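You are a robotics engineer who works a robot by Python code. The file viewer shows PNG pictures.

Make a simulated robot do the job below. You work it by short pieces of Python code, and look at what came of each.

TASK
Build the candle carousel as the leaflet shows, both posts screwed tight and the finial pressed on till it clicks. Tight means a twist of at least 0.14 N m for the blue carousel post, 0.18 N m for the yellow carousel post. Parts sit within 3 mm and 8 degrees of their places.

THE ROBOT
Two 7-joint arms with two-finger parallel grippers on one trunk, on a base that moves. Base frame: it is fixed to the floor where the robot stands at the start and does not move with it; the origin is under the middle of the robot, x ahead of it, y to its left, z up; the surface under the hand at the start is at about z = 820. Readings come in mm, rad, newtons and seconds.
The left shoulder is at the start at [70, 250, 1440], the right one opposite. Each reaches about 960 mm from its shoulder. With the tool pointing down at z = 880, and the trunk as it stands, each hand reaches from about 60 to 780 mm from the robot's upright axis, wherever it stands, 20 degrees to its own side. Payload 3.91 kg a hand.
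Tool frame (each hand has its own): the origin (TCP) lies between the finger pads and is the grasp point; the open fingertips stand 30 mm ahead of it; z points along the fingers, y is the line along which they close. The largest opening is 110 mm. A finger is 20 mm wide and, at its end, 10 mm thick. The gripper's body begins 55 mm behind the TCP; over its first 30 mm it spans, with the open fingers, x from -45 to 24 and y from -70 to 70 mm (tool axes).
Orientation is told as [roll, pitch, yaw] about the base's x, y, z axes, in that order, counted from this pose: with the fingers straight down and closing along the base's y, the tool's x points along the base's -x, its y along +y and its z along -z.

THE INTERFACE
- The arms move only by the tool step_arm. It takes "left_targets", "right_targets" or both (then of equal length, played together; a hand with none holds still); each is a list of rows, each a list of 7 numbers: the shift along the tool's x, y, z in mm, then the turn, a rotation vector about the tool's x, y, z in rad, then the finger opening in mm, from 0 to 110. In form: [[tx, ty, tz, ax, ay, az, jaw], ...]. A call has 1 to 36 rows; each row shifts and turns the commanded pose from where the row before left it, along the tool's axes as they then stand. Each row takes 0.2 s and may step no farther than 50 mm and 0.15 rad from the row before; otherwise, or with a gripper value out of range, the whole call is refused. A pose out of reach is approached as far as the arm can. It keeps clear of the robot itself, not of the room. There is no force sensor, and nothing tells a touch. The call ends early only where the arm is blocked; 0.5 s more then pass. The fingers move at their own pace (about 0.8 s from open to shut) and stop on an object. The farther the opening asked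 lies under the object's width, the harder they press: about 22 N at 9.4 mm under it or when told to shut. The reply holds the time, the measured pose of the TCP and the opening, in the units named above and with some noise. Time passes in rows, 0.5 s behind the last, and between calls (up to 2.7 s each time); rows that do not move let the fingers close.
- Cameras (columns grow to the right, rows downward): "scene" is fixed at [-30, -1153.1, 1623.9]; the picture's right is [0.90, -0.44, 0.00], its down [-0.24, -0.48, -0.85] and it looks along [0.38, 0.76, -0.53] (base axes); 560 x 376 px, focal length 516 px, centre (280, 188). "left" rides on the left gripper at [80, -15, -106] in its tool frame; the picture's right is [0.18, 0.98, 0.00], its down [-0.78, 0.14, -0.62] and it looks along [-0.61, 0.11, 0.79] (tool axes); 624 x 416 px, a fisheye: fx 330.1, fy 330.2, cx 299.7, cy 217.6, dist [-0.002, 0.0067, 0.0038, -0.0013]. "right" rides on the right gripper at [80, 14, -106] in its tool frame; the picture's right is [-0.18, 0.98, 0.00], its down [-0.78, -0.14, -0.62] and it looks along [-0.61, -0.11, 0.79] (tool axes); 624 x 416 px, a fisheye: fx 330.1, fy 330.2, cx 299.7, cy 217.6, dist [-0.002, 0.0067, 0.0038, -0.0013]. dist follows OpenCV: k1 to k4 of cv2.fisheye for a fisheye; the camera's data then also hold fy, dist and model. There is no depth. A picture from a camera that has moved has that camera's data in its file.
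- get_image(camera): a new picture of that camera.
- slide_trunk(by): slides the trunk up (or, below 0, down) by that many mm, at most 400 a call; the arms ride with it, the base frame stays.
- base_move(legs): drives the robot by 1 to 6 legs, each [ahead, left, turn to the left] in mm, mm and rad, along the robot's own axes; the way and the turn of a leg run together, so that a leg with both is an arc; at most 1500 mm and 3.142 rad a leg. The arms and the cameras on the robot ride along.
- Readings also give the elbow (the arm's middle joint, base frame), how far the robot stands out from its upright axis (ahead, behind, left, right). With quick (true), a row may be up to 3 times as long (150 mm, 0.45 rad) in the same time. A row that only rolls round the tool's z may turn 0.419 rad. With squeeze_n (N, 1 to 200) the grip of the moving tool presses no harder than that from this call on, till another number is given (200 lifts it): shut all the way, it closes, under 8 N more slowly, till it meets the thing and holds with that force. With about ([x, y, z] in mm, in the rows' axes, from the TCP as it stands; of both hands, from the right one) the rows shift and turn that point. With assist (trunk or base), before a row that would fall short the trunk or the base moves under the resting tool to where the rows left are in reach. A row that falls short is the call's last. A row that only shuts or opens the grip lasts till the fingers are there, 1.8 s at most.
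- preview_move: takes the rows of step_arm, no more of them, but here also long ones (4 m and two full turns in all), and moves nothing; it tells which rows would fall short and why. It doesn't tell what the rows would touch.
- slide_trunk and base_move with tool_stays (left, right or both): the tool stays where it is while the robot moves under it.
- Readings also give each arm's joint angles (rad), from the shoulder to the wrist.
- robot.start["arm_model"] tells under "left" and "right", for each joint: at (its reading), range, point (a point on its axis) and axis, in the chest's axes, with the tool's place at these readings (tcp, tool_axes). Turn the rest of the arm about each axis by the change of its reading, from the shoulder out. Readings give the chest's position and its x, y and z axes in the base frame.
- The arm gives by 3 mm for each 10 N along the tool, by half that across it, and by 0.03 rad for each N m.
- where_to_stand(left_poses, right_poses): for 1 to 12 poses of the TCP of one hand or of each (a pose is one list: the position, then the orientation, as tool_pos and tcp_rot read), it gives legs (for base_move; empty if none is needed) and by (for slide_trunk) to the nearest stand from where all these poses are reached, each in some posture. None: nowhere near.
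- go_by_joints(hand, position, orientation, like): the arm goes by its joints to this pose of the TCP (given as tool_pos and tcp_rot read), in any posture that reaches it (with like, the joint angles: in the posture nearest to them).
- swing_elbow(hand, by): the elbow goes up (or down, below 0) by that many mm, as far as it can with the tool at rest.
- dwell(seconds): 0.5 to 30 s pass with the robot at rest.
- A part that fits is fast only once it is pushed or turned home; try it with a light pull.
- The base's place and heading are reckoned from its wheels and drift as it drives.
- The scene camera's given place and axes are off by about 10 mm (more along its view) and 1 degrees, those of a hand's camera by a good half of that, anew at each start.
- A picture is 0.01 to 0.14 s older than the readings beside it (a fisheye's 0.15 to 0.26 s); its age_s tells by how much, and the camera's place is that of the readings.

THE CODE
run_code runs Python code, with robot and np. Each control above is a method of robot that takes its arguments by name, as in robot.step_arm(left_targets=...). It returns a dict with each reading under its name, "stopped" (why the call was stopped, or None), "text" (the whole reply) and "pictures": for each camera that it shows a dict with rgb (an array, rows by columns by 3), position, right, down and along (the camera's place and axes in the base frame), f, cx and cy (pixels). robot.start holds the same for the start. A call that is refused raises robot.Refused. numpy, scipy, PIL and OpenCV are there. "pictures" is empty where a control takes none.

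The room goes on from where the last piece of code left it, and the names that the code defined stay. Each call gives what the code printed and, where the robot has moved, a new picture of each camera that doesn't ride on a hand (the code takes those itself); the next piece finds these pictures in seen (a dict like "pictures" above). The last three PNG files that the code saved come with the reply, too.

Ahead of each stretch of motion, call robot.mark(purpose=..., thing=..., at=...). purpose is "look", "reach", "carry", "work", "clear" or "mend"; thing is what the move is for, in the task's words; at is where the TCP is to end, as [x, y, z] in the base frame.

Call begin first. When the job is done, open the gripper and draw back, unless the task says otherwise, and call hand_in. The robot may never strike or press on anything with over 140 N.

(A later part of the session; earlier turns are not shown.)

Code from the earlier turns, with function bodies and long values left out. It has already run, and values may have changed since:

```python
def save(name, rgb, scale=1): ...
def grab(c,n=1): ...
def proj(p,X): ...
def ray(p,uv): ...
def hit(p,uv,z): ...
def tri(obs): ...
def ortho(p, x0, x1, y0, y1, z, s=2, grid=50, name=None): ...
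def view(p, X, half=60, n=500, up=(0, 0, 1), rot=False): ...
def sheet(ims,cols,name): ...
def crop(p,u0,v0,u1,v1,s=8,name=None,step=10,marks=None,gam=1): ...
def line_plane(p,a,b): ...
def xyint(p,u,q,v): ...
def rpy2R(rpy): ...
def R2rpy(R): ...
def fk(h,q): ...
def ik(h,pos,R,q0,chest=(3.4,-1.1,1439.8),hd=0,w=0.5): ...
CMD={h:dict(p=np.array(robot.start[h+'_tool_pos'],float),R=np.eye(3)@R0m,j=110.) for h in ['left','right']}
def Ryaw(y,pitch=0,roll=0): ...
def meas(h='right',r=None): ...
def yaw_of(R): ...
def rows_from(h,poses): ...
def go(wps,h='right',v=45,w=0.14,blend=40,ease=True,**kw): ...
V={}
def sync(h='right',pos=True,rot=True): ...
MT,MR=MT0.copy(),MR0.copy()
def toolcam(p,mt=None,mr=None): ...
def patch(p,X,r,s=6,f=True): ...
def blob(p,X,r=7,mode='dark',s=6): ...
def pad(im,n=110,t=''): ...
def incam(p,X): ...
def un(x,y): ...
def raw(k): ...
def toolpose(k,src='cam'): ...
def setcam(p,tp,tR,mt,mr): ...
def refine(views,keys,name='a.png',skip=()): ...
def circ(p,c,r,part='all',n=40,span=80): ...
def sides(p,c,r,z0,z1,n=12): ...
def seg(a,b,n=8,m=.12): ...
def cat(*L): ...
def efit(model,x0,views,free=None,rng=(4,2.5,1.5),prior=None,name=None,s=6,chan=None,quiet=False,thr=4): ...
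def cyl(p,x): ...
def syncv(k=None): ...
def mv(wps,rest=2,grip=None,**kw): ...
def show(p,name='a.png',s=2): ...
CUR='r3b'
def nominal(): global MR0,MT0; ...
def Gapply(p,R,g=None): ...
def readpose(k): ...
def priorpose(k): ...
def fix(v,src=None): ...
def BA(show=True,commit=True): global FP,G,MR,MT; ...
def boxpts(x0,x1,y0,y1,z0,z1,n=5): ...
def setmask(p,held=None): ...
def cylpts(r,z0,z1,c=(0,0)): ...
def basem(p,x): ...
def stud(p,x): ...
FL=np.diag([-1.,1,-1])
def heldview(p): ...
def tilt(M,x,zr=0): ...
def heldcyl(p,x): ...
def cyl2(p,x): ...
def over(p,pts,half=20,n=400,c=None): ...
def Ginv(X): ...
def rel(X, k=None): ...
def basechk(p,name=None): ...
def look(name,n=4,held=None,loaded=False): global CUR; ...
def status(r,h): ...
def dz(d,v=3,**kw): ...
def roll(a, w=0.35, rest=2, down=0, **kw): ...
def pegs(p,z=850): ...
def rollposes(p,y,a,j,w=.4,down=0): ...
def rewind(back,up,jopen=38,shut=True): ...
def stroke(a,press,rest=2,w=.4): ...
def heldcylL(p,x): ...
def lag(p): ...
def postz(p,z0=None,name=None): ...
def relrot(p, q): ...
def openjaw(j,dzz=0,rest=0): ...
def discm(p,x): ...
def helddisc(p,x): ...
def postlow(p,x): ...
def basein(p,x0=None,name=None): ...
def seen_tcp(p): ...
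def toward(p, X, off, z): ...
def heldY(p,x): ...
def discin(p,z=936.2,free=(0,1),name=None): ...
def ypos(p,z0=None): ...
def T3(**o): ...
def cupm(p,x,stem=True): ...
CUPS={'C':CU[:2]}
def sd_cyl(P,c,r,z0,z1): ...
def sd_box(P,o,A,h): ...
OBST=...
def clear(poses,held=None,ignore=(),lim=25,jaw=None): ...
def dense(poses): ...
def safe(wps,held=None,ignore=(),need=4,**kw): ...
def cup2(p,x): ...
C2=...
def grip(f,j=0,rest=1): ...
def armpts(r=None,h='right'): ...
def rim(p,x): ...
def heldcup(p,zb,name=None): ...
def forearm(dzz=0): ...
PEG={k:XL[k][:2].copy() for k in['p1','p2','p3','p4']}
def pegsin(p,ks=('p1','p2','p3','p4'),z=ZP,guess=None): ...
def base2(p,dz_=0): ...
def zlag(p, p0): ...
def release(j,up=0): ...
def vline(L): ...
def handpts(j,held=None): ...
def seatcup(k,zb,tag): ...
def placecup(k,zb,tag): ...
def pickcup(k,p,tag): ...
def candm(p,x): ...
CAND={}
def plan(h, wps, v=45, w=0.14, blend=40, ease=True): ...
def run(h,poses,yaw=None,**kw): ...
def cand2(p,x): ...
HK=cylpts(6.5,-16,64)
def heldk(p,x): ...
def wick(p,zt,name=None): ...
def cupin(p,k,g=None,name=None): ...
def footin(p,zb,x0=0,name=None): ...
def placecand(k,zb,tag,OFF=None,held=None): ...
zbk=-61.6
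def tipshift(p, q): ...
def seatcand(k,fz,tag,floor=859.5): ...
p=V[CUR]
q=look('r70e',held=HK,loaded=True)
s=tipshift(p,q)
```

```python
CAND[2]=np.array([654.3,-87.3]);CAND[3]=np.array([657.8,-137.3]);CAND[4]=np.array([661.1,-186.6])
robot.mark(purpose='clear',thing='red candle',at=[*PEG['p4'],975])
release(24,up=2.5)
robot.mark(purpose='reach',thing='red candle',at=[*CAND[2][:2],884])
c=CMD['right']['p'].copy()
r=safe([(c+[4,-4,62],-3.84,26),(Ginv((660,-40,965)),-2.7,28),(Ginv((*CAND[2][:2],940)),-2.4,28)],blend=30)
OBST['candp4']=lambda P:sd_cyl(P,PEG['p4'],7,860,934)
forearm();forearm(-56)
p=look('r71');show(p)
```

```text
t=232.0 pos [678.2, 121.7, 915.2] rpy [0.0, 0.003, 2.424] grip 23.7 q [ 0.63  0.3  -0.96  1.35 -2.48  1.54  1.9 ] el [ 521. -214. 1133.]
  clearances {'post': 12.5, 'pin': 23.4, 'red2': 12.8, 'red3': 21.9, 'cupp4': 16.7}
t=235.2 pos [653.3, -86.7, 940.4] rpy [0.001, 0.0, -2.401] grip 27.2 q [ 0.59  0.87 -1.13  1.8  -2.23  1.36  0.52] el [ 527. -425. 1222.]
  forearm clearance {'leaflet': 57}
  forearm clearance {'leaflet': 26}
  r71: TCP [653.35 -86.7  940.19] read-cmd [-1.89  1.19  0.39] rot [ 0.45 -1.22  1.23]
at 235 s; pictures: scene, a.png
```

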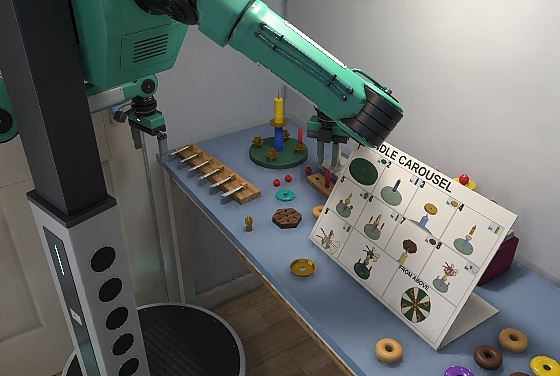

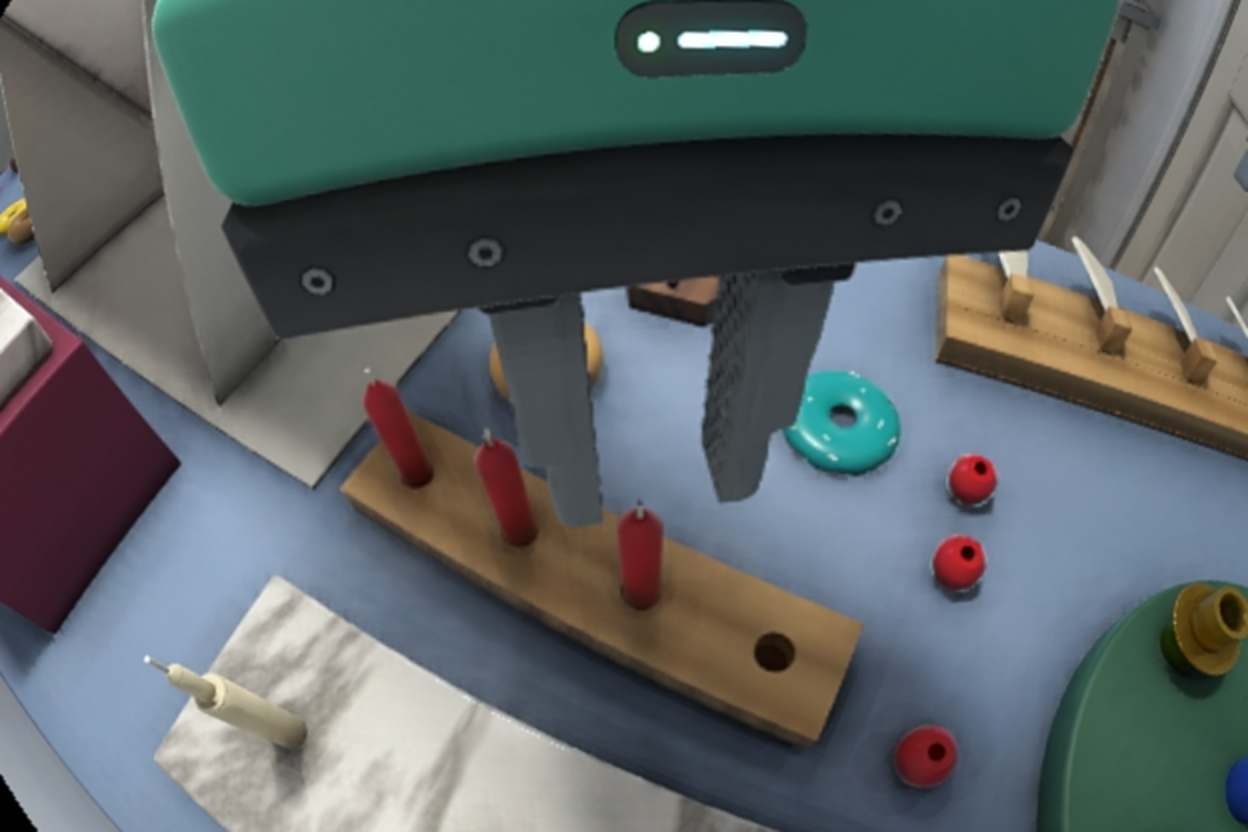

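```python
def cand3(p,x):
    cx,cy,r,zs=x[:4];c=np.array([cx,cy,zs]);az=np.arctan2(*(p['position']-c)[[1,0]])
    a=az+np.pi+np.radians(np.r_[np.linspace(35,75,6),-np.linspace(35,75,6)]);f=lambda a:c+r*np.c_[np.cos(a),np.sin(a),0*a]
    return cat(sides(p,c,r,848,zs-3,10),(f(a),f(a+1e-3)))
K3=efit(cand3,[650.7,-38.2,6.4,885],[V['r66'],V['r67'],V['r56'],V['r6']],chan=(1,-1,0),rng=(3,2,1.2))
def candin(p,i,name='b.png'):
    x=np.r_[CAND[i][:2],K3[2:]]
    x=efit(cand3,x,[p],free=[0,1],chan=(1,-1,0),rng=(9,4,2,1.2),prior=[2,2,1,1],name=name);return x[:2]
def pickcand(i,p,tag):
    x=candin(p,i);k='red%d'%i
    safe([(rel((x[0],x[1],910)),None,24),(rel((x[0],x[1],884)),None,22)],v=25,rest=1,ignore=[k],blend=10)
    p=look(tag+'a',n=3);CAND[i]=x;x=candin(p,i,'c.png');e=np.r_[x-p['P'][:2],0];print('  off',e);forearm()
    mv([(CMD['right']['p']+e,None,None)],rest=0,ease=False)
    r=grip(6);q=look(tag+'b',n=2);OBST.pop(k)
    if not 9<r['right_grip_width']<13.5: raise RuntimeError('grip')
    return 822.2-(p['P'][2]+q['P'][2])/2
zbk=pickcand(2,p,'r72')
robot.mark(purpose='carry',thing='red candle',at=[*PEG['p3'],917])
c=CMD['right']['p'].copy()
r=safe([(c+[0,0,90],-2.4,None),((705,90,1010),-2.33,None),(Ginv((700,215,1005)),-2.3,None),(Ginv((*PEG['p3'],962)),-2.3,None)],held=HK,blend=35)
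forearm(-45)
p=look('r73',held=HK);show(p)
```

```text
fit [650.99 -37.88   6.25 886.68] med res 0.17 n ['32/32', '2/32', '32/32', '32/32']
fit [656.21 -89.29   6.25 886.68] med res 0.19 n ['32/32']
  clearances {'red3': 15.9}
t=236.7 pos [657.1, -89.4, 884.2] rpy [-0.002, -0.005, -2.403] grip 22.2 q [ 0.55  0.82 -1.16  1.66 -2.27  1.26  0.47] el [ 519. -409. 1200.]
  r72a: TCP [656.67 -89.96 883.85] read-cmd [-0.85  0.01  0.08] rot [-0.63  3.51 -1.31]
fit [655.95 -89.03   6.25 886.68] med res 0.22 n ['21/32']
  off [-0.72  0.93  0.  ]
  forearm clearance {'leaflet': 28}
t=237.1 pos [656.6, -89.0, 884.2] rpy [-0.002, -0.005, -2.403] grip 22.2 q [ 0.55  0.82 -1.16  1.66 -2.27  1.26  0.47] el [ 518. -410. 1203.]
t=238.5 pos [655.8, -88.3, 882.6] rpy [0.0, -0.005, -2.403] grip 12.4 q [ 0.55  0.82 -1.16  1.66 -2.27  1.26  0.48] el [ 518. -410. 1203.]
  r72b: TCP [655.52 -88.91 883.27] read-cmd [-1.71  0.25 -1.07] rot [-0.97  2.41 -1.75]
  clearances {'post': 10.6, 'pin': 20.4, 'backwall': 16.5, 'red3': 18.7, 'cupp3': 23.0, 'candp4': 13.9}
t=242.4 pos [672.4, 218.0, 960.9] rpy [0.001, -0.007, -2.304] grip 12.4 q [ 0.89  0.17 -1.24  1.2  -2.26  1.49  0.5 ] el [ 570. -134. 1193.]
  forearm clearance {'post': 66, 'pin': 40}
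  r73: TCP [671.83 218.57 961.36] read-cmd [-0.31 -0.53 -1.27] rot [-5.23  3.12 -1.41]
at 242 s; pictures: scene, b.png, c.png, a.png
```

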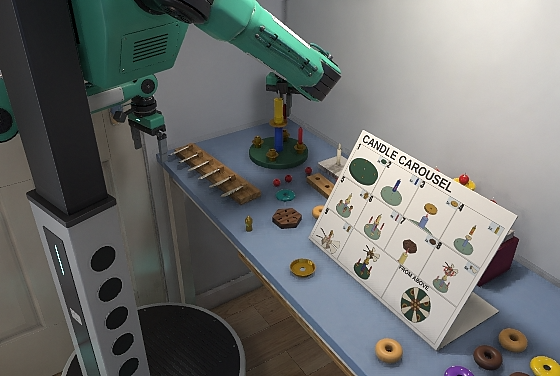

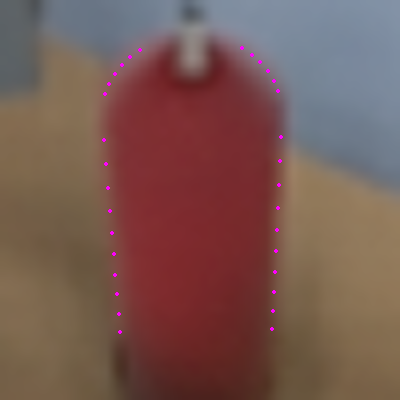

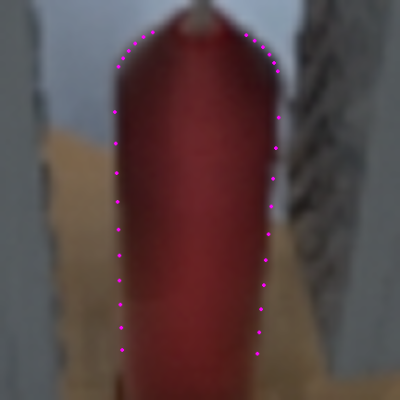

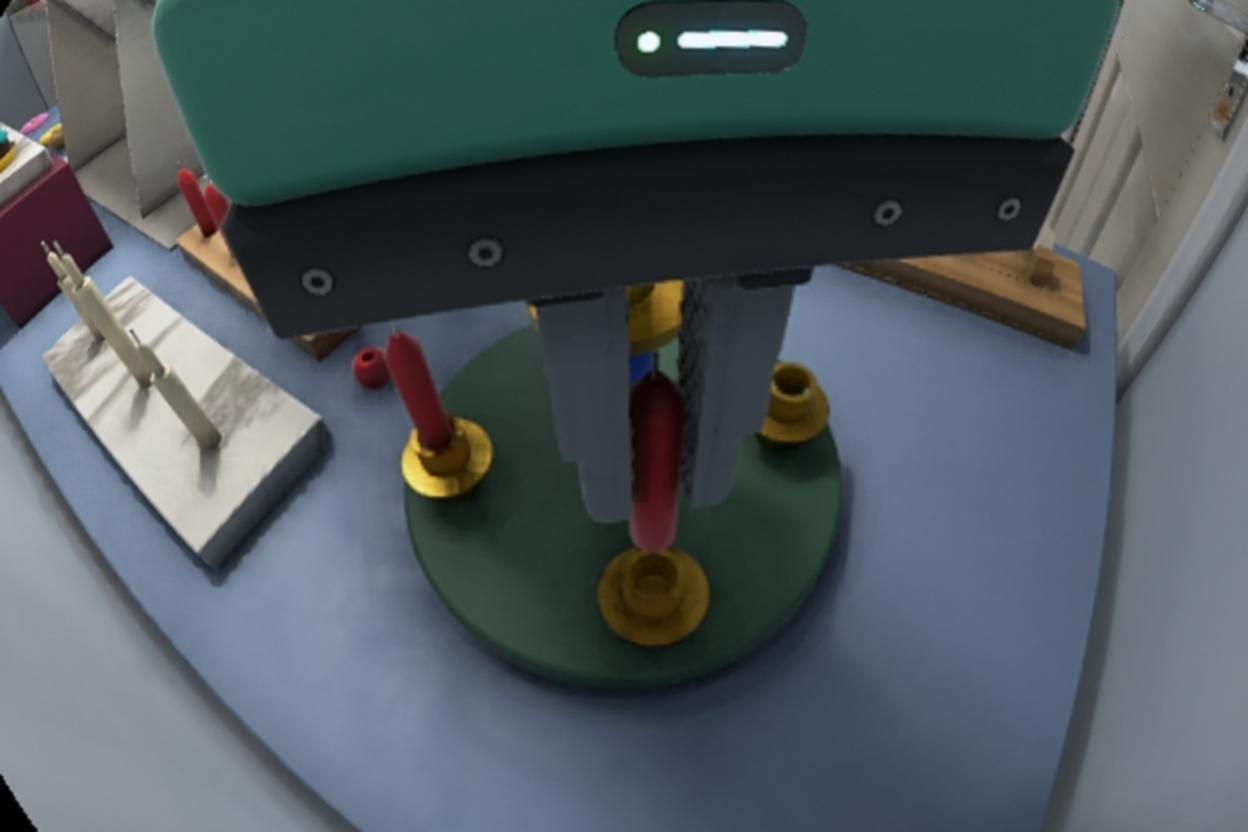

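```python
def incheck(q,fz,p):
    s=tipshift(p,q)
    if q['P'][2]+fz>869.8 or abs(s)>1: raise RuntimeError('candle caught %d'%s)
q=placecand('p3',zbk,'r74');incheck(q,zbk,V['r74a'])
seatcand('p3',zbk,'r74',floor=854.3)
```

```text
foot [  1.73  -0.38 -61.36] cup [672.05 219.21] base [625.99 167.52]
  clearances {'post': 10.0, 'pin': 20.7}
t=243.5 pos [674.3, 221.2, 938.4] rpy [0.001, -0.009, -2.302] grip 12.4 q [ 0.88  0.15 -1.25  1.13 -2.27  1.45  0.48] el [ 565. -127. 1192.]
  r74a: TCP [673.81 221.12 939.17] read-cmd [-0.08  0.58 -1.63] rot [-5.88  3.52 -1.  ]
  cup now [672.49 220.53] by base [672.48 220.46] error [0.36 0.8 ]
t=244.6 pos [673.1, 221.3, 929.6] rpy [0.001, -0.009, -2.304] grip 12.4 q [ 0.87  0.14 -1.25  1.11 -2.28  1.43  0.47] el [ 562. -126. 1189.]
  r74b: TCP [672.86 220.99 929.34] read-cmd [-1.35 -0.61 -0.82] rot [-5.92  3.29 -1.82]
  moved minus commanded [-0.45 -1.05  1.81] TCP over base 92.49
  foot z 867.9939830087442
t=246.1 pos [673.3, 221.5, 916.9] rpy [0.001, -0.007, -2.304] grip 12.7 q [ 0.86  0.13 -1.26  1.07 -2.28  1.4   0.46] el [ 558. -122. 1187.]
  r74c: TCP [673.5  221.95 917.29] read-cmd [-0.69  0.37  3.31] rot [-4.36  2.45 -1.42]
  moved minus commanded [-0.55  0.76  3.81] TCP over base 80.11
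  slid px 0 foot z 855.9287563292198
at 246 s; pictures: scene, c.png, a.png
```

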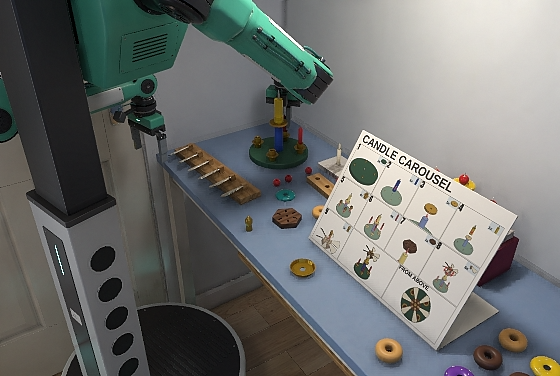

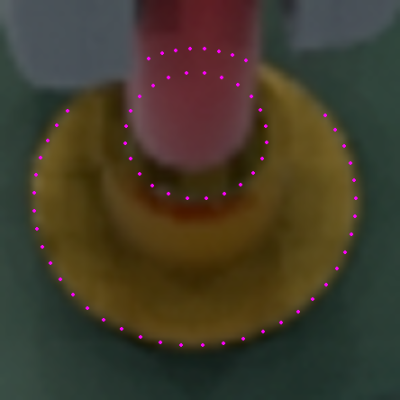

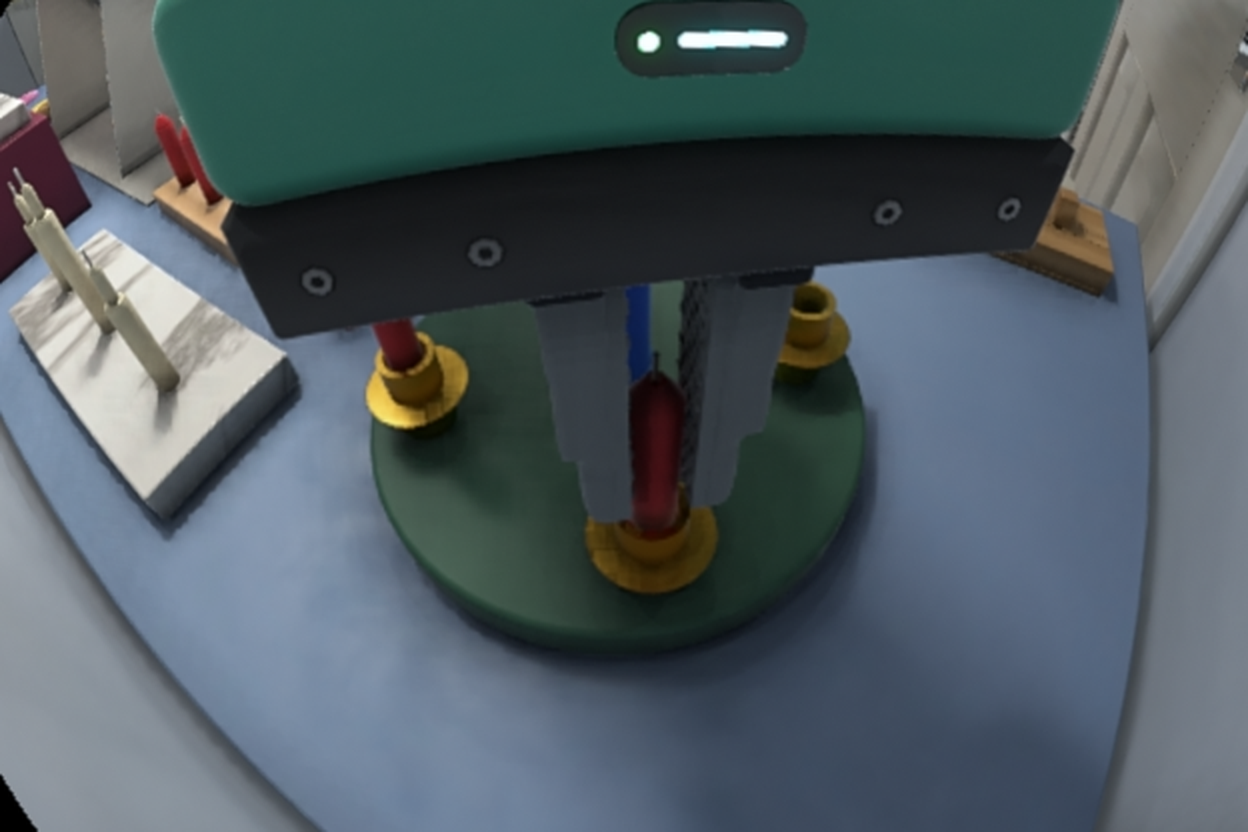

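```python
def heldview(p):
    q=dict(p);q.pop('mask',None);M=FL.T;Rc=M@MR;q.update(position=M@MT,right=Rc[:,0],down=Rc[:,1],along=Rc[:,2]);return q
def setpitch(pt):
    global FL
    FL=Ryaw(0,pt).T
def forearm(dzz=0):
    pts,axs,_=armpts();P=np.linspace(pts[3],pts[5],30)+np.outer(np.linspace(.5,1,30),[0,0,dzz]);rad=np.linspace(55,37,30)
    P=np.r_[P,[P[-1]+axs[5]*14,P[-1]-axs[5]*14]];rad=np.r_[rad,40,40]
    o={k:round(float((OBST[k](P)-rad).min())) for k in OBST if (OBST[k](P)-rad).min()<70};print('  forearm clearance',o);return o
def fwd(y): return np.array([np.cos(y),np.sin(y),0])
robot.mark(purpose='clear',thing='red candle',at=[*PEG['p3'],975])
release(24,up=3)
robot.mark(purpose='reach',thing='red candle',at=[*CAND[3][:2],885])
c=CMD['right']['p'].copy();Y=-1.45;PT=-0.3
r=safe([(c+[10,6,70],-2.3,26,0),((712,120,1000),-2.1,28,-.05),((675,-70,985),-1.55,28,-.27),(Ginv(np.r_[CAND[3][:2],942]-fwd(Y)*4),Y,28,PT)],blend=35)
OBST['candp3']=lambda P:sd_cyl(P,PEG['p3'],7,860,934)
forearm();forearm(-56)
p=look('r75');show(p);print(candin(p,3))
```

```text
t=247.0 pos [673.9, 222.7, 916.6] rpy [0.001, -0.009, -2.304] grip 23.8 q [ 0.86  0.13 -1.26  1.07 -2.28  1.4   0.46] el [ 562. -123. 1186.]
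  clearances {'post': 14.0, 'pin': 15.9, 'backwall': 20.8, 'red3': 13.4, 'cupp3': 18.8}
t=250.5 pos [656.5, -132.3, 938.2] rpy [-0.005, -0.3, -1.45] grip 26.7 q [ 0.79  0.89 -1.42  1.78 -2.25  1.52 -0.32] el [ 561. -411. 1252.]
  forearm clearance {'leaflet': 60}
  forearm clearance {'leaflet': 25}
  r75: TCP [ 656.87 -133.1   940.32] read-cmd [-0.9   0.45 -3.37] rot [1.64 3.69 0.61]
fit [ 659.   -138.09    6.25  886.68] med res 0.21 n ['32/32']
[ 659.   -138.09]
at 251 s; pictures: scene, a.png, b.png
```

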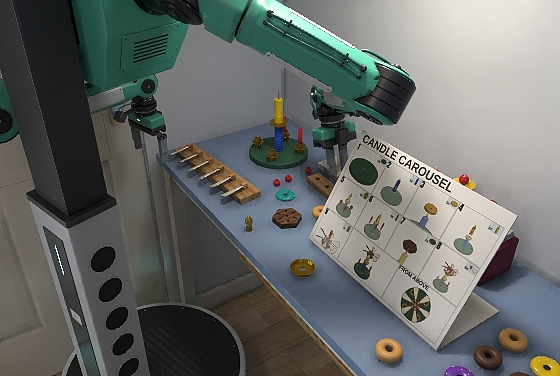

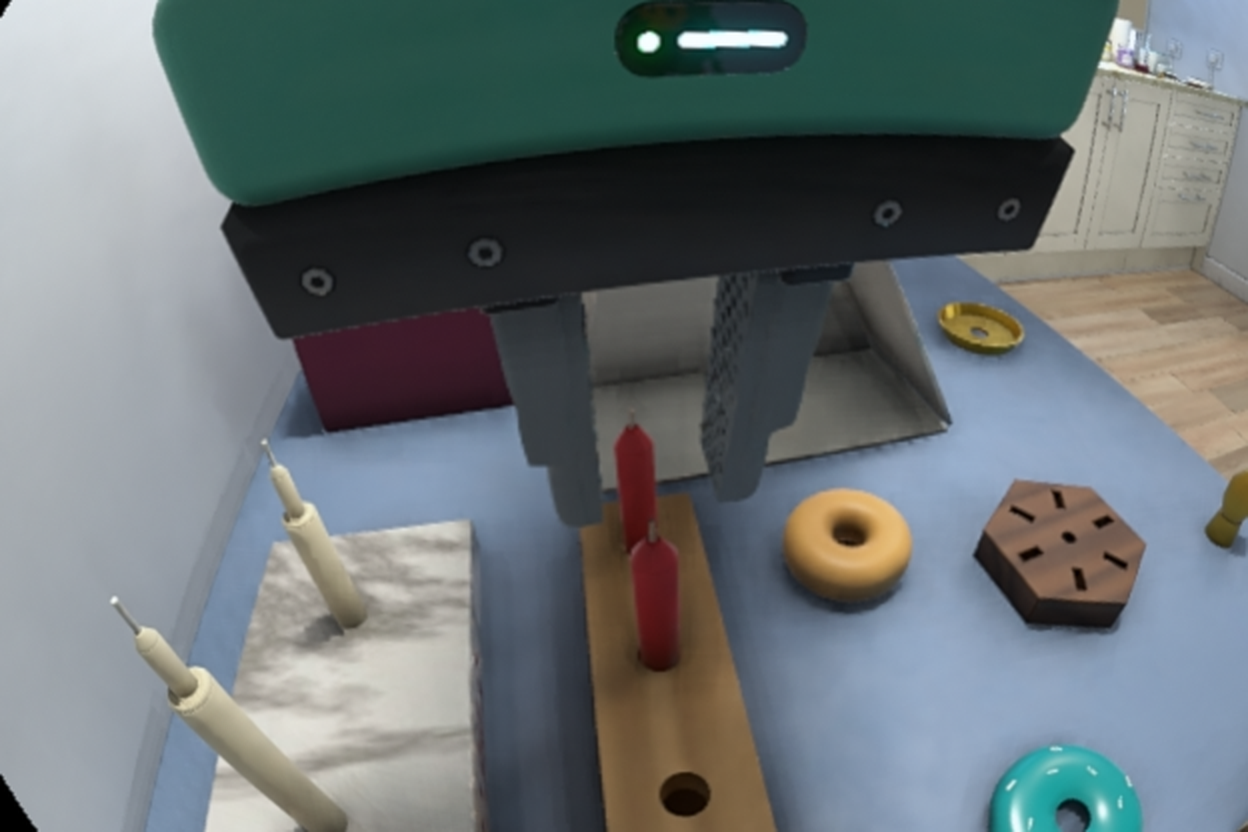

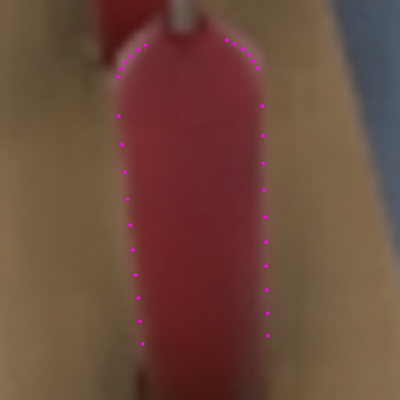

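```python
def pickcand(i,p,tag,ahead=0,z=884):
    x=candin(p,i);k='red%d'%i;o=fwd(CMD['right']['yaw'])*ahead
    safe([(rel(np.r_[x,z+26]-o),None,24),(rel(np.r_[x,z]-o),None,22)],v=25,rest=1,ignore=[k],blend=10)
    p=look(tag+'a',n=3);CAND[i]=x;x=candin(p,i,'c.png');e=np.r_[x-p['P'][:2],0]-o;print('  off',e);forearm()
    if np.linalg.norm(e)>3: raise RuntimeError('off')
    mv([(CMD['right']['p']+e,None,None)],rest=0,ease=False)
    r=grip(6);q=look(tag+'b',n=2);OBST.pop(k)
    if not 9<r['right_grip_width']<13.5: raise RuntimeError('grip')
    return 822.2-(p['P'][2]+q['P'][2])/2
setpitch(PT)
zbk=pickcand(3,p,'r76',ahead=4,z=885)
HKT=(cylpts(6.5,-64,16,c=(4,0)))@FL.T
robot.mark(purpose='carry',thing='red candle',at=[*PEG['p2'],918])
c=CMD['right']['p'].copy();Y=-0.75
r=safe([(c+[0,0,85],None,None),((545,60,975),-1.0,None),(Ginv((545,205,970)),Y,None),(Ginv(np.r_[PEG['p2'],963]-fwd(Y)*4),Y,None)],held=HKT,blend=35)
forearm(-45)
p=look('r77',held=HKT);show(p);print(footin(p,zbk,5,'b.png'))
```

```text
fit [ 659.   -138.09    6.25  886.68] med res 0.21 n ['32/32']
  clearances {}
t=252.2 pos [659.8, -134.0, 886.0] rpy [0.0, -0.309, -1.449] grip 22.5 q [ 0.74  0.83 -1.45  1.65 -2.31  1.44 -0.33] el [ 555. -398. 1229.]
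  r76a: TCP [ 658.98 -133.95  886.22] read-cmd [ 0.15  0.95 -0.92] rot [-7.02 -1.82  1.25]
fit [ 659.2  -139.64    6.25  886.68] med res 0.32 n ['19/32']
  off [-0.26 -1.72  0.  ]
  forearm clearance {'leaflet': 31}
t=252.7 pos [657.0, -136.1, 886.5] rpy [0.0, -0.309, -1.449] grip 22.5 q [ 0.74  0.83 -1.45  1.66 -2.31  1.44 -0.33] el [ 553. -397. 1231.]
t=254.1 pos [658.3, -136.3, 885.8] rpy [-0.005, -0.305, -1.45] grip 12.6 q [ 0.74  0.83 -1.44  1.65 -2.3   1.43 -0.34] el [ 554. -394. 1233.]
  r76b: TCP [ 658.14 -136.01  886.37] read-cmd [-1.01  0.27 -0.64] rot [-4.68  3.26  0.14]
  clearances {'cupp2': 24.0}
t=257.8 pos [571.4, 217.9, 962.4] rpy [-0.001, -0.297, -0.751] grip 12.6 q [ 0.96  0.11 -1.57  1.41 -2.34  1.66 -0.63] el [ 578. -103. 1214.]
  forearm clearance {}
  r77: TCP [571.13 217.9  962.37] read-cmd [-0.87  0.09 -1.25] rot [1.55 1.55 0.2 ]
[  5.54  -0.34 -64.1 ]
at 258 s; pictures: scene, c.png, a.png, b.png
```

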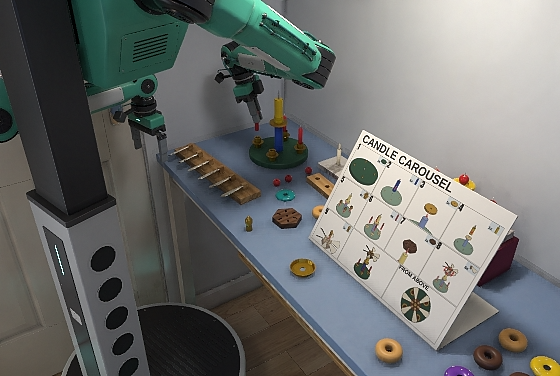

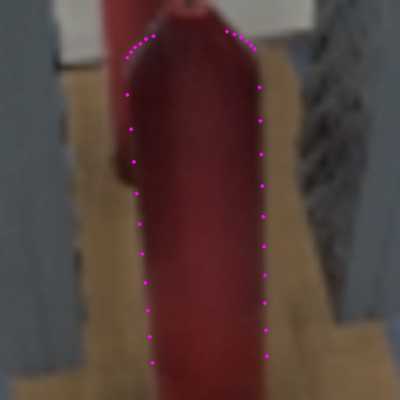

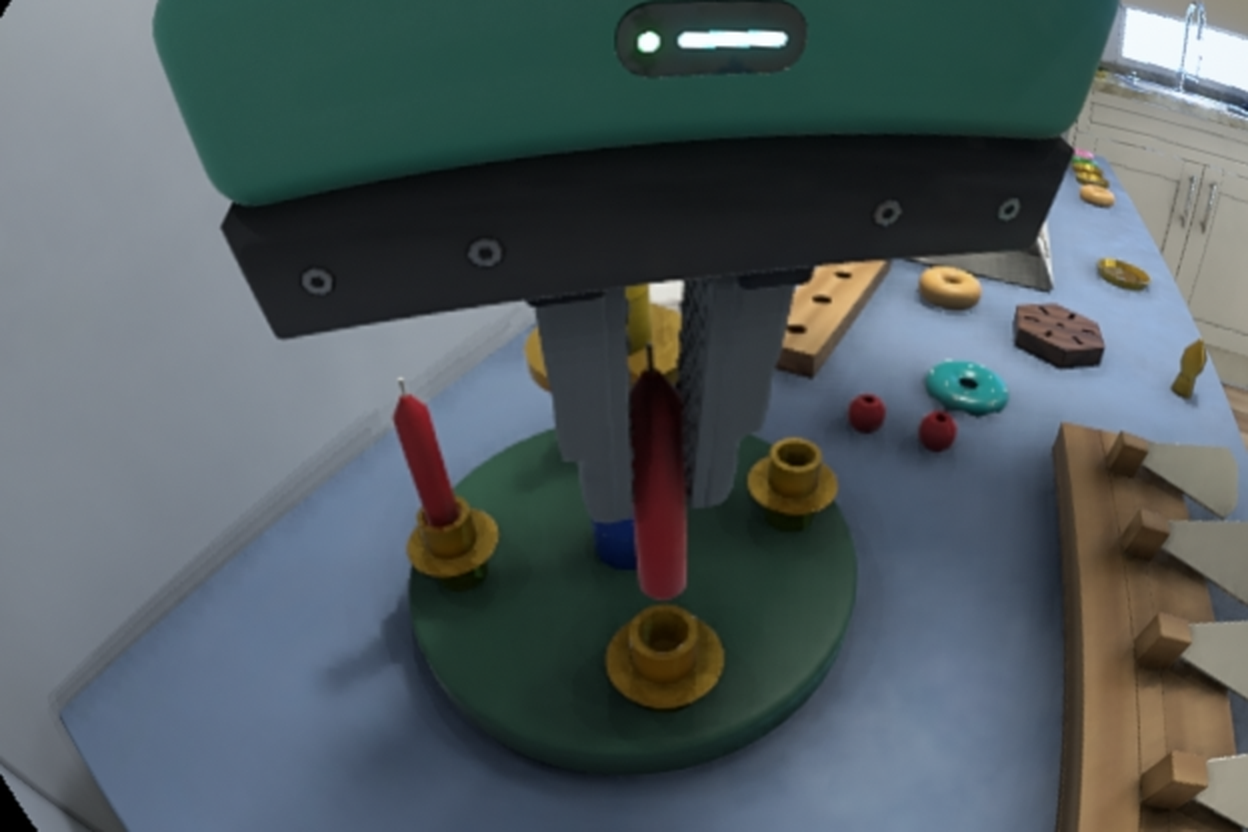

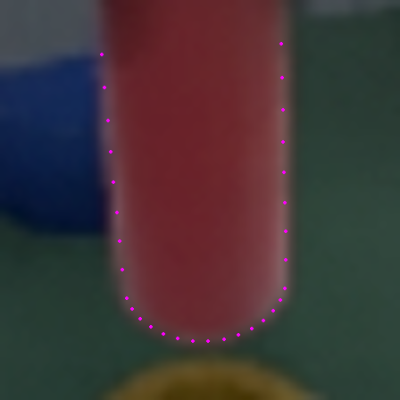

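```python
o=footin(p,zbk+2.1,4);print(o);OFF=np.r_[o[:2],zbk]
q=placecand('p2',zbk,'r78',OFF=OFF,held=HKT);incheck(q,zbk,V['r78a'])
HK0=HK;HK=HKT
seatcand('p2',zbk,'r78',floor=854.8)
```

```text
[  3.96  -0.09 -62.  ]
  foot [  3.96  -0.09 -64.1 ] cup [575.34 214.56] base [626.77 169.27]
  clearances {}
t=258.8 pos [572.9, 217.9, 942.2] rpy [-0.001, -0.299, -0.751] grip 12.6 q [ 0.95  0.1  -1.59  1.36 -2.35  1.62 -0.64] el [ 572. -104. 1208.]
  r78a: TCP [572.56 217.66 942.43] read-cmd [-1.03  0.81 -0.59] rot [0.46 0.02 0.18]
  cup now [575.   214.76] by base [575.2  214.64] error [-0.22 -0.13]
t=259.9 pos [572.7, 217.0, 931.2] rpy [-0.001, -0.3, -0.75] grip 12.6 q [ 0.94  0.09 -1.6   1.35 -2.36  1.6  -0.65] el [ 569. -105. 1203.]
  r78b: TCP [571.64 217.35 931.49] read-cmd [-1.2   0.24 -0.91] rot [0.62 0.44 0.66]
  moved minus commanded [-0.19  0.99  2.32] TCP over base 95.56
  foot z 867.3870126872507
t=261.5 pos [570.3, 218.1, 918.4] rpy [-0.001, -0.298, -0.75] grip 12.8 q [ 0.93  0.08 -1.61  1.31 -2.37  1.57 -0.65] el [ 565. -101. 1198.]
  r78c: TCP [569.81 217.52 918.14] read-cmd [-3.01  0.42  0.83] rot [1.73 0.7  1.12]
  moved minus commanded [-0.87 -0.42  0.97] TCP over base 81.44
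  slid px 3 foot z 856.1085479195875
at 262 s; pictures: scene, c.png, a.png
```

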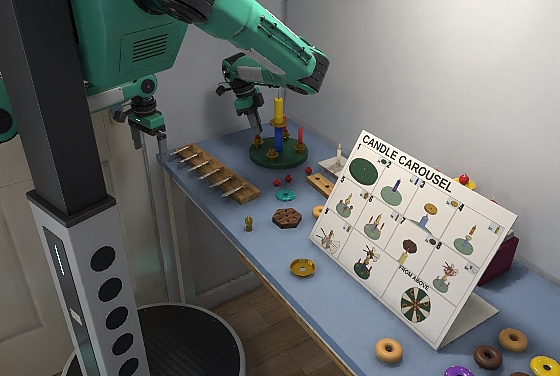

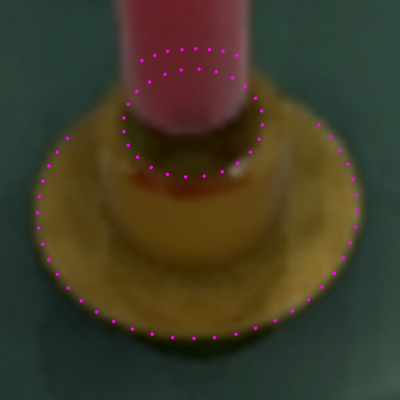

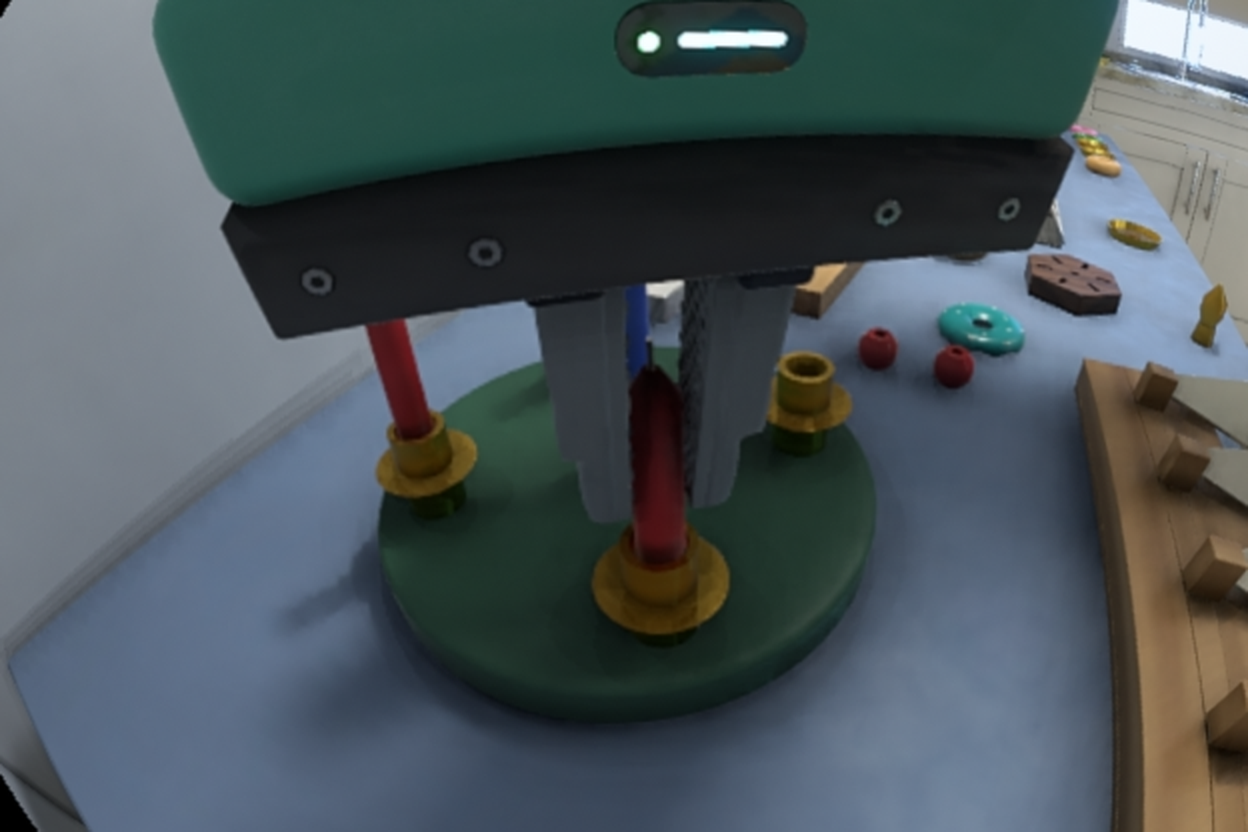

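```python
robot.mark(purpose='clear',thing='red candle',at=[*PEG['p2'],975])
release(24,up=2)
robot.mark(purpose='reach',thing='red candle',at=[*CAND[4][:2],886])
c=CMD['right']['p'].copy();Y=-1.35;PT=-0.52
r=safe([(c+[-22,20,55],-0.75,26),((535,110,985),-0.95,28,-.38),((640,-120,965),Y,28,PT),(Ginv(np.r_[CAND[4][:2],943]-fwd(Y)*7),Y,28,PT)],blend=35)
OBST['candp2']=lambda P:sd_cyl(P,PEG['p2'],7,860,934)
forearm();forearm(-57)
p=look('r79');show(p);print(candin(p,4))
```

```text
t=262.2 pos [571.5, 217.3, 918.6] rpy [-0.003, -0.298, -0.75] grip 23.8 q [ 0.93  0.09 -1.61  1.31 -2.37  1.57 -0.65] el [ 567. -101. 1201.]
  clearances {'red4': 14.3, 'cupp2': 18.9}
t=266.1 pos [657.5, -179.0, 944.9] rpy [-0.002, -0.517, -1.347] grip 27.6 q [ 0.97  0.91 -1.71  1.8  -2.29  1.59 -0.3 ] el [ 582. -406. 1286.]
  forearm clearance {'leaflet': 61}
  forearm clearance {'leaflet': 25}
  r79: TCP [ 658.19 -179.07  943.57] read-cmd [-2.76  1.39  1.15] rot [3.14 0.8  3.62]
fit [ 662.65 -186.15    6.25  886.68] med res 0.13 n ['31/32']
[ 662.65 -186.15]
at 266 s; pictures: scene, a.png, b.png
```

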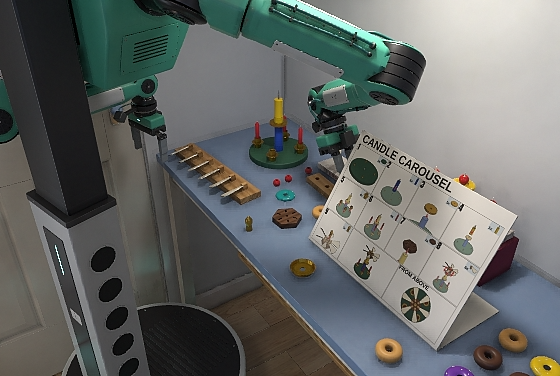

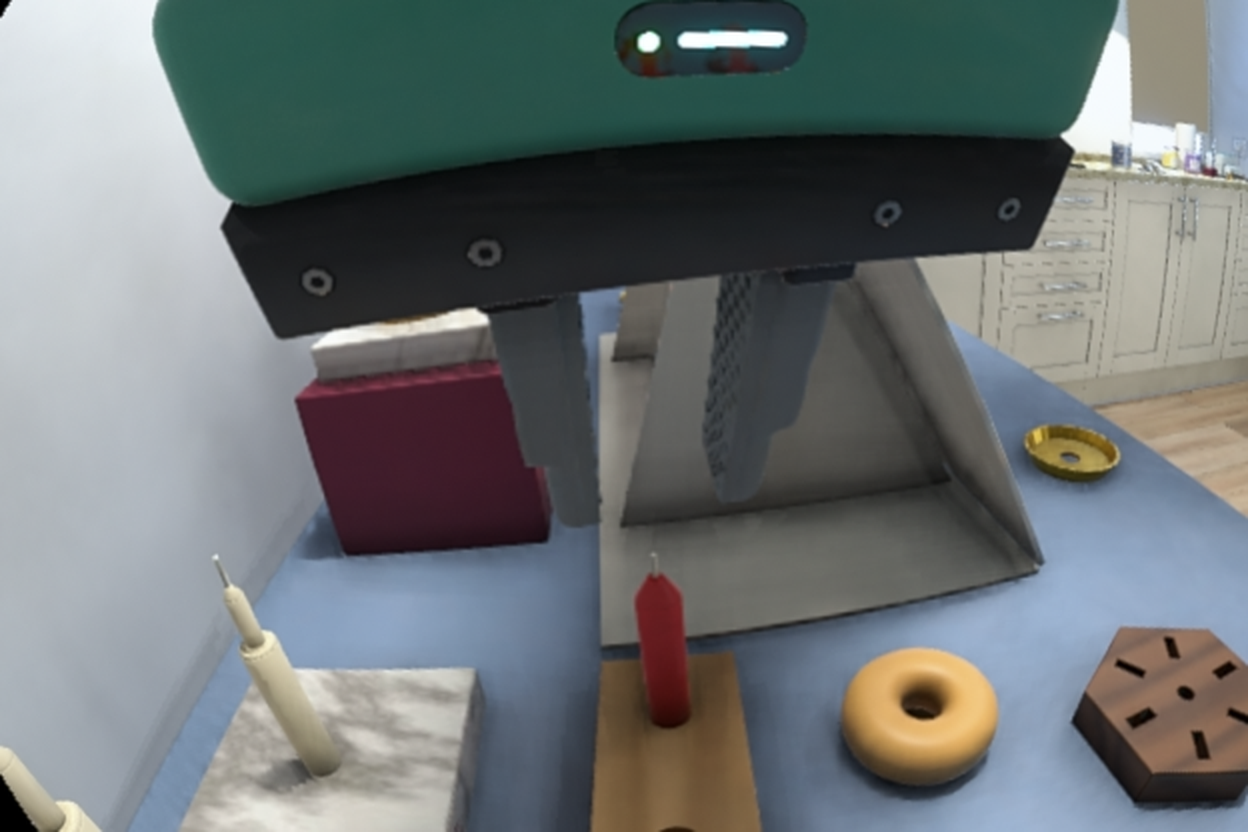

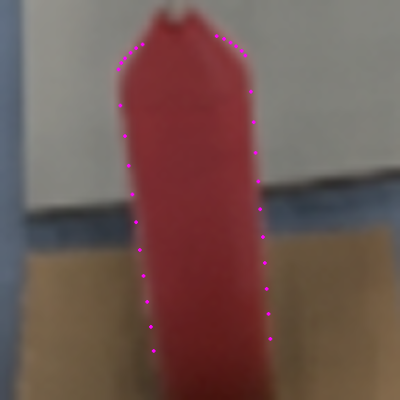

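```python
setpitch(PT)
zbk=pickcand(4,p,'r80',ahead=7,z=886)
HK=HKT=(cylpts(6.5,-65,15,c=(7,0)))@FL.T
robot.mark(purpose='carry',thing='red candle',at=[*PEG['p1'],919])
c=CMD['right']['p'].copy();Y=0.1
r=safe([(c+[0,0,80],None,None),((590,0,975),-0.6,None),(Ginv(np.r_[PEG['p1'],964]-fwd(Y)*7),Y,None)],held=HKT,blend=35)
forearm(-45)
p=look('r81',held=HKT);show(p);o=footin(p,zbk+2.1,7,'b.png');print(o)
```

```text
fit [ 662.65 -186.15    6.25  886.68] med res 0.13 n ['31/32']
  clearances {}
t=267.3 pos [660.5, -179.5, 885.8] rpy [-0.004, -0.522, -1.349] grip 22.9 q [ 0.9   0.83 -1.73  1.65 -2.33  1.49 -0.3 ] el [ 578. -385. 1262.]
  r80a: TCP [ 661.41 -180.02  885.63] read-cmd [-2.05  0.16  0.42] rot [-2.37  1.56  1.32]
fit [ 661.69 -188.46    6.25  886.68] med res 0.39 n ['21/32']
  off [-1.25 -1.61  0.  ]
  forearm clearance {'leaflet': 27}
t=267.9 pos [661.5, -182.1, 884.4] rpy [-0.004, -0.522, -1.351] grip 22.9 q [ 0.9   0.84 -1.73  1.65 -2.33  1.49 -0.3 ] el [ 578. -387. 1259.]
t=269.3 pos [661.6, -181.7, 884.6] rpy [-0.002, -0.524, -1.35] grip 12.4 q [ 0.9   0.84 -1.73  1.65 -2.33  1.49 -0.3 ] el [ 578. -387. 1259.]
  r80b: TCP [ 660.81 -181.72  885.36] read-cmd [-0.74 -0.02 -0.13] rot [-3.09 -0.31  1.87]
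  clearances {'disc': 19.3, 'cupp1': 24.0}
t=273.2 pos [571.8, 116.6, 962.7] rpy [-0.004, -0.518, 0.097] grip 12.4 q [ 1.15  0.37 -1.98  1.86 -2.62  1.44 -1.02] el [ 630. -194. 1277.]
  forearm clearance {}
  r81: TCP [571.83 116.63 963.3 ] read-cmd [-1.48  1.23 -1.4 ] rot [-1.79  0.35 -3.31]
[  8.69  -0.1  -61.2 ]
at 273 s; pictures: scene, c.png, a.png, b.png
```

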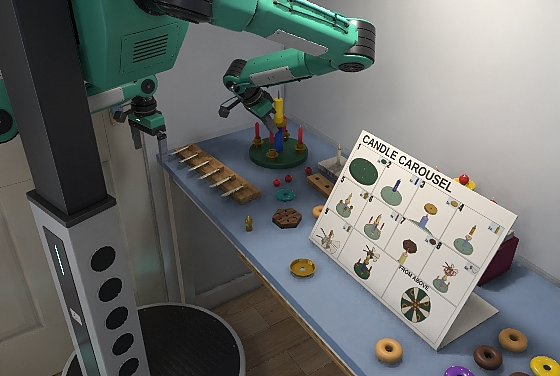

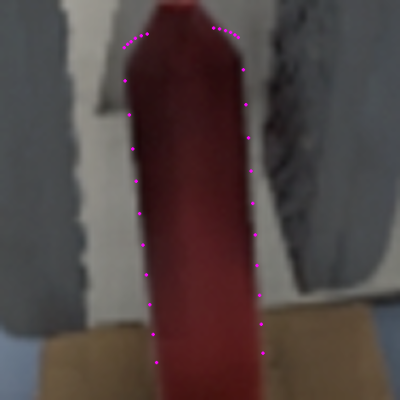

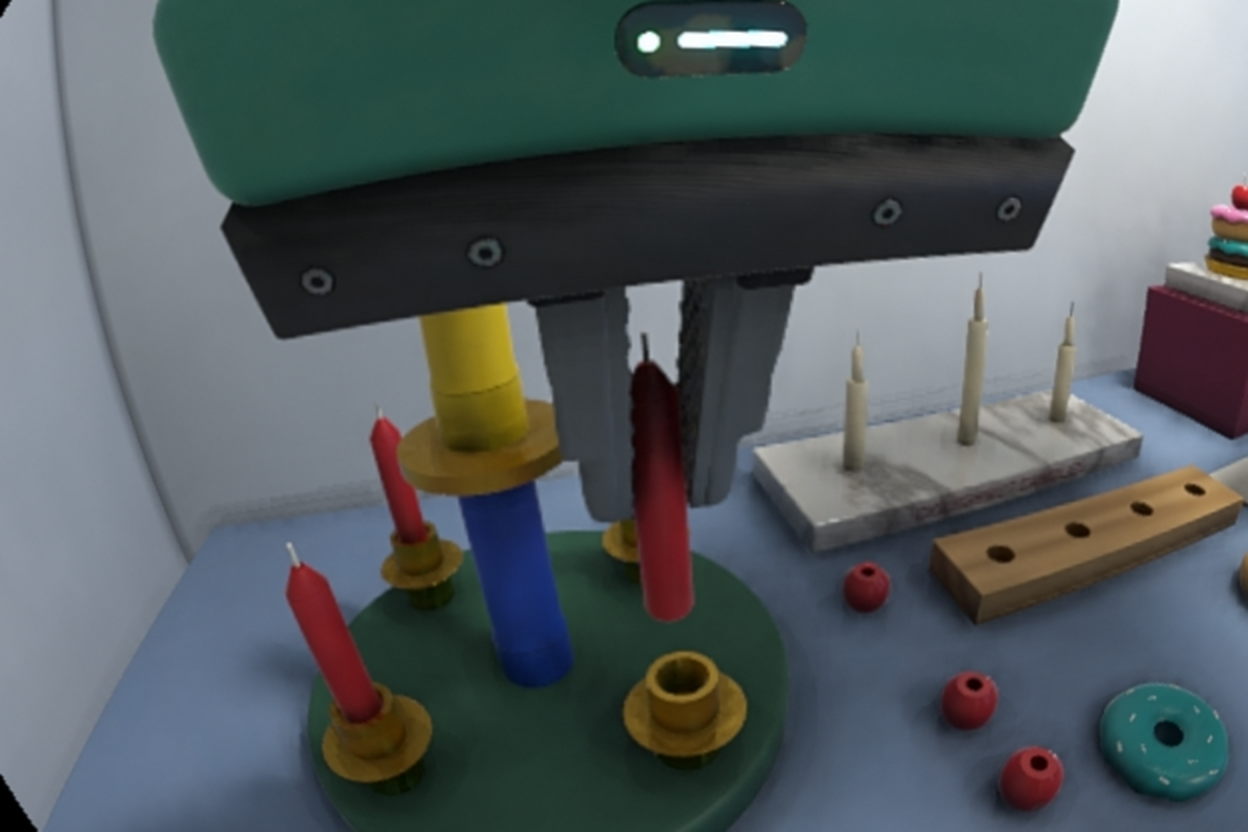

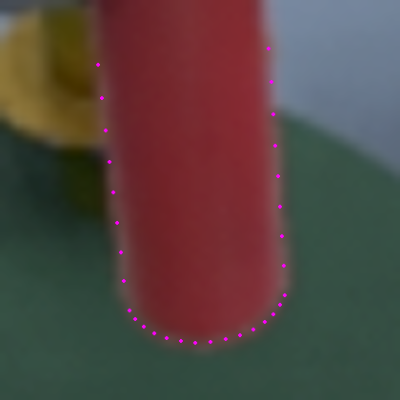

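```python
ims=[]
for k,g in[('r53',CUPS['D']),('r54',CUPS['D']),('r58',(406.6,-263.5)),('r62',(386.7,-88.7))]:
    q=V[k];x=efit(cup2,[*g,819.3,*C2[3:]],[q],free=[0,1],rng=(4,2,1),quiet=True)
    m=lambda p,y:cat(circ(p,np.array([y[0],y[1],y[2]]),7.5,'far',n=24,span=45))
    y=efit(m,[x[0],x[1],839],[q],free=[2],rng=(3,2,1),quiet=True);print(k,'floor over the foot',y[2]-819.3)
    ims.append(over(q,np.r_[m(q,y)[0],cup2(q,x)[0]],32))
sheet(ims,4,'a.png')
p=V['r81'];sheet([view(p,(626,168,935),35,600),view(p,(626,168,850),35,600)],2,'c.png')
```

```text
r53 floor over the foot 18.120397824987776
r54 floor over the foot 18.325383770691246
r58 floor over the foot 17.87891354814792
r62 floor over the foot 18.069819884548906
at 273 s; pictures: a.png, c.png
```

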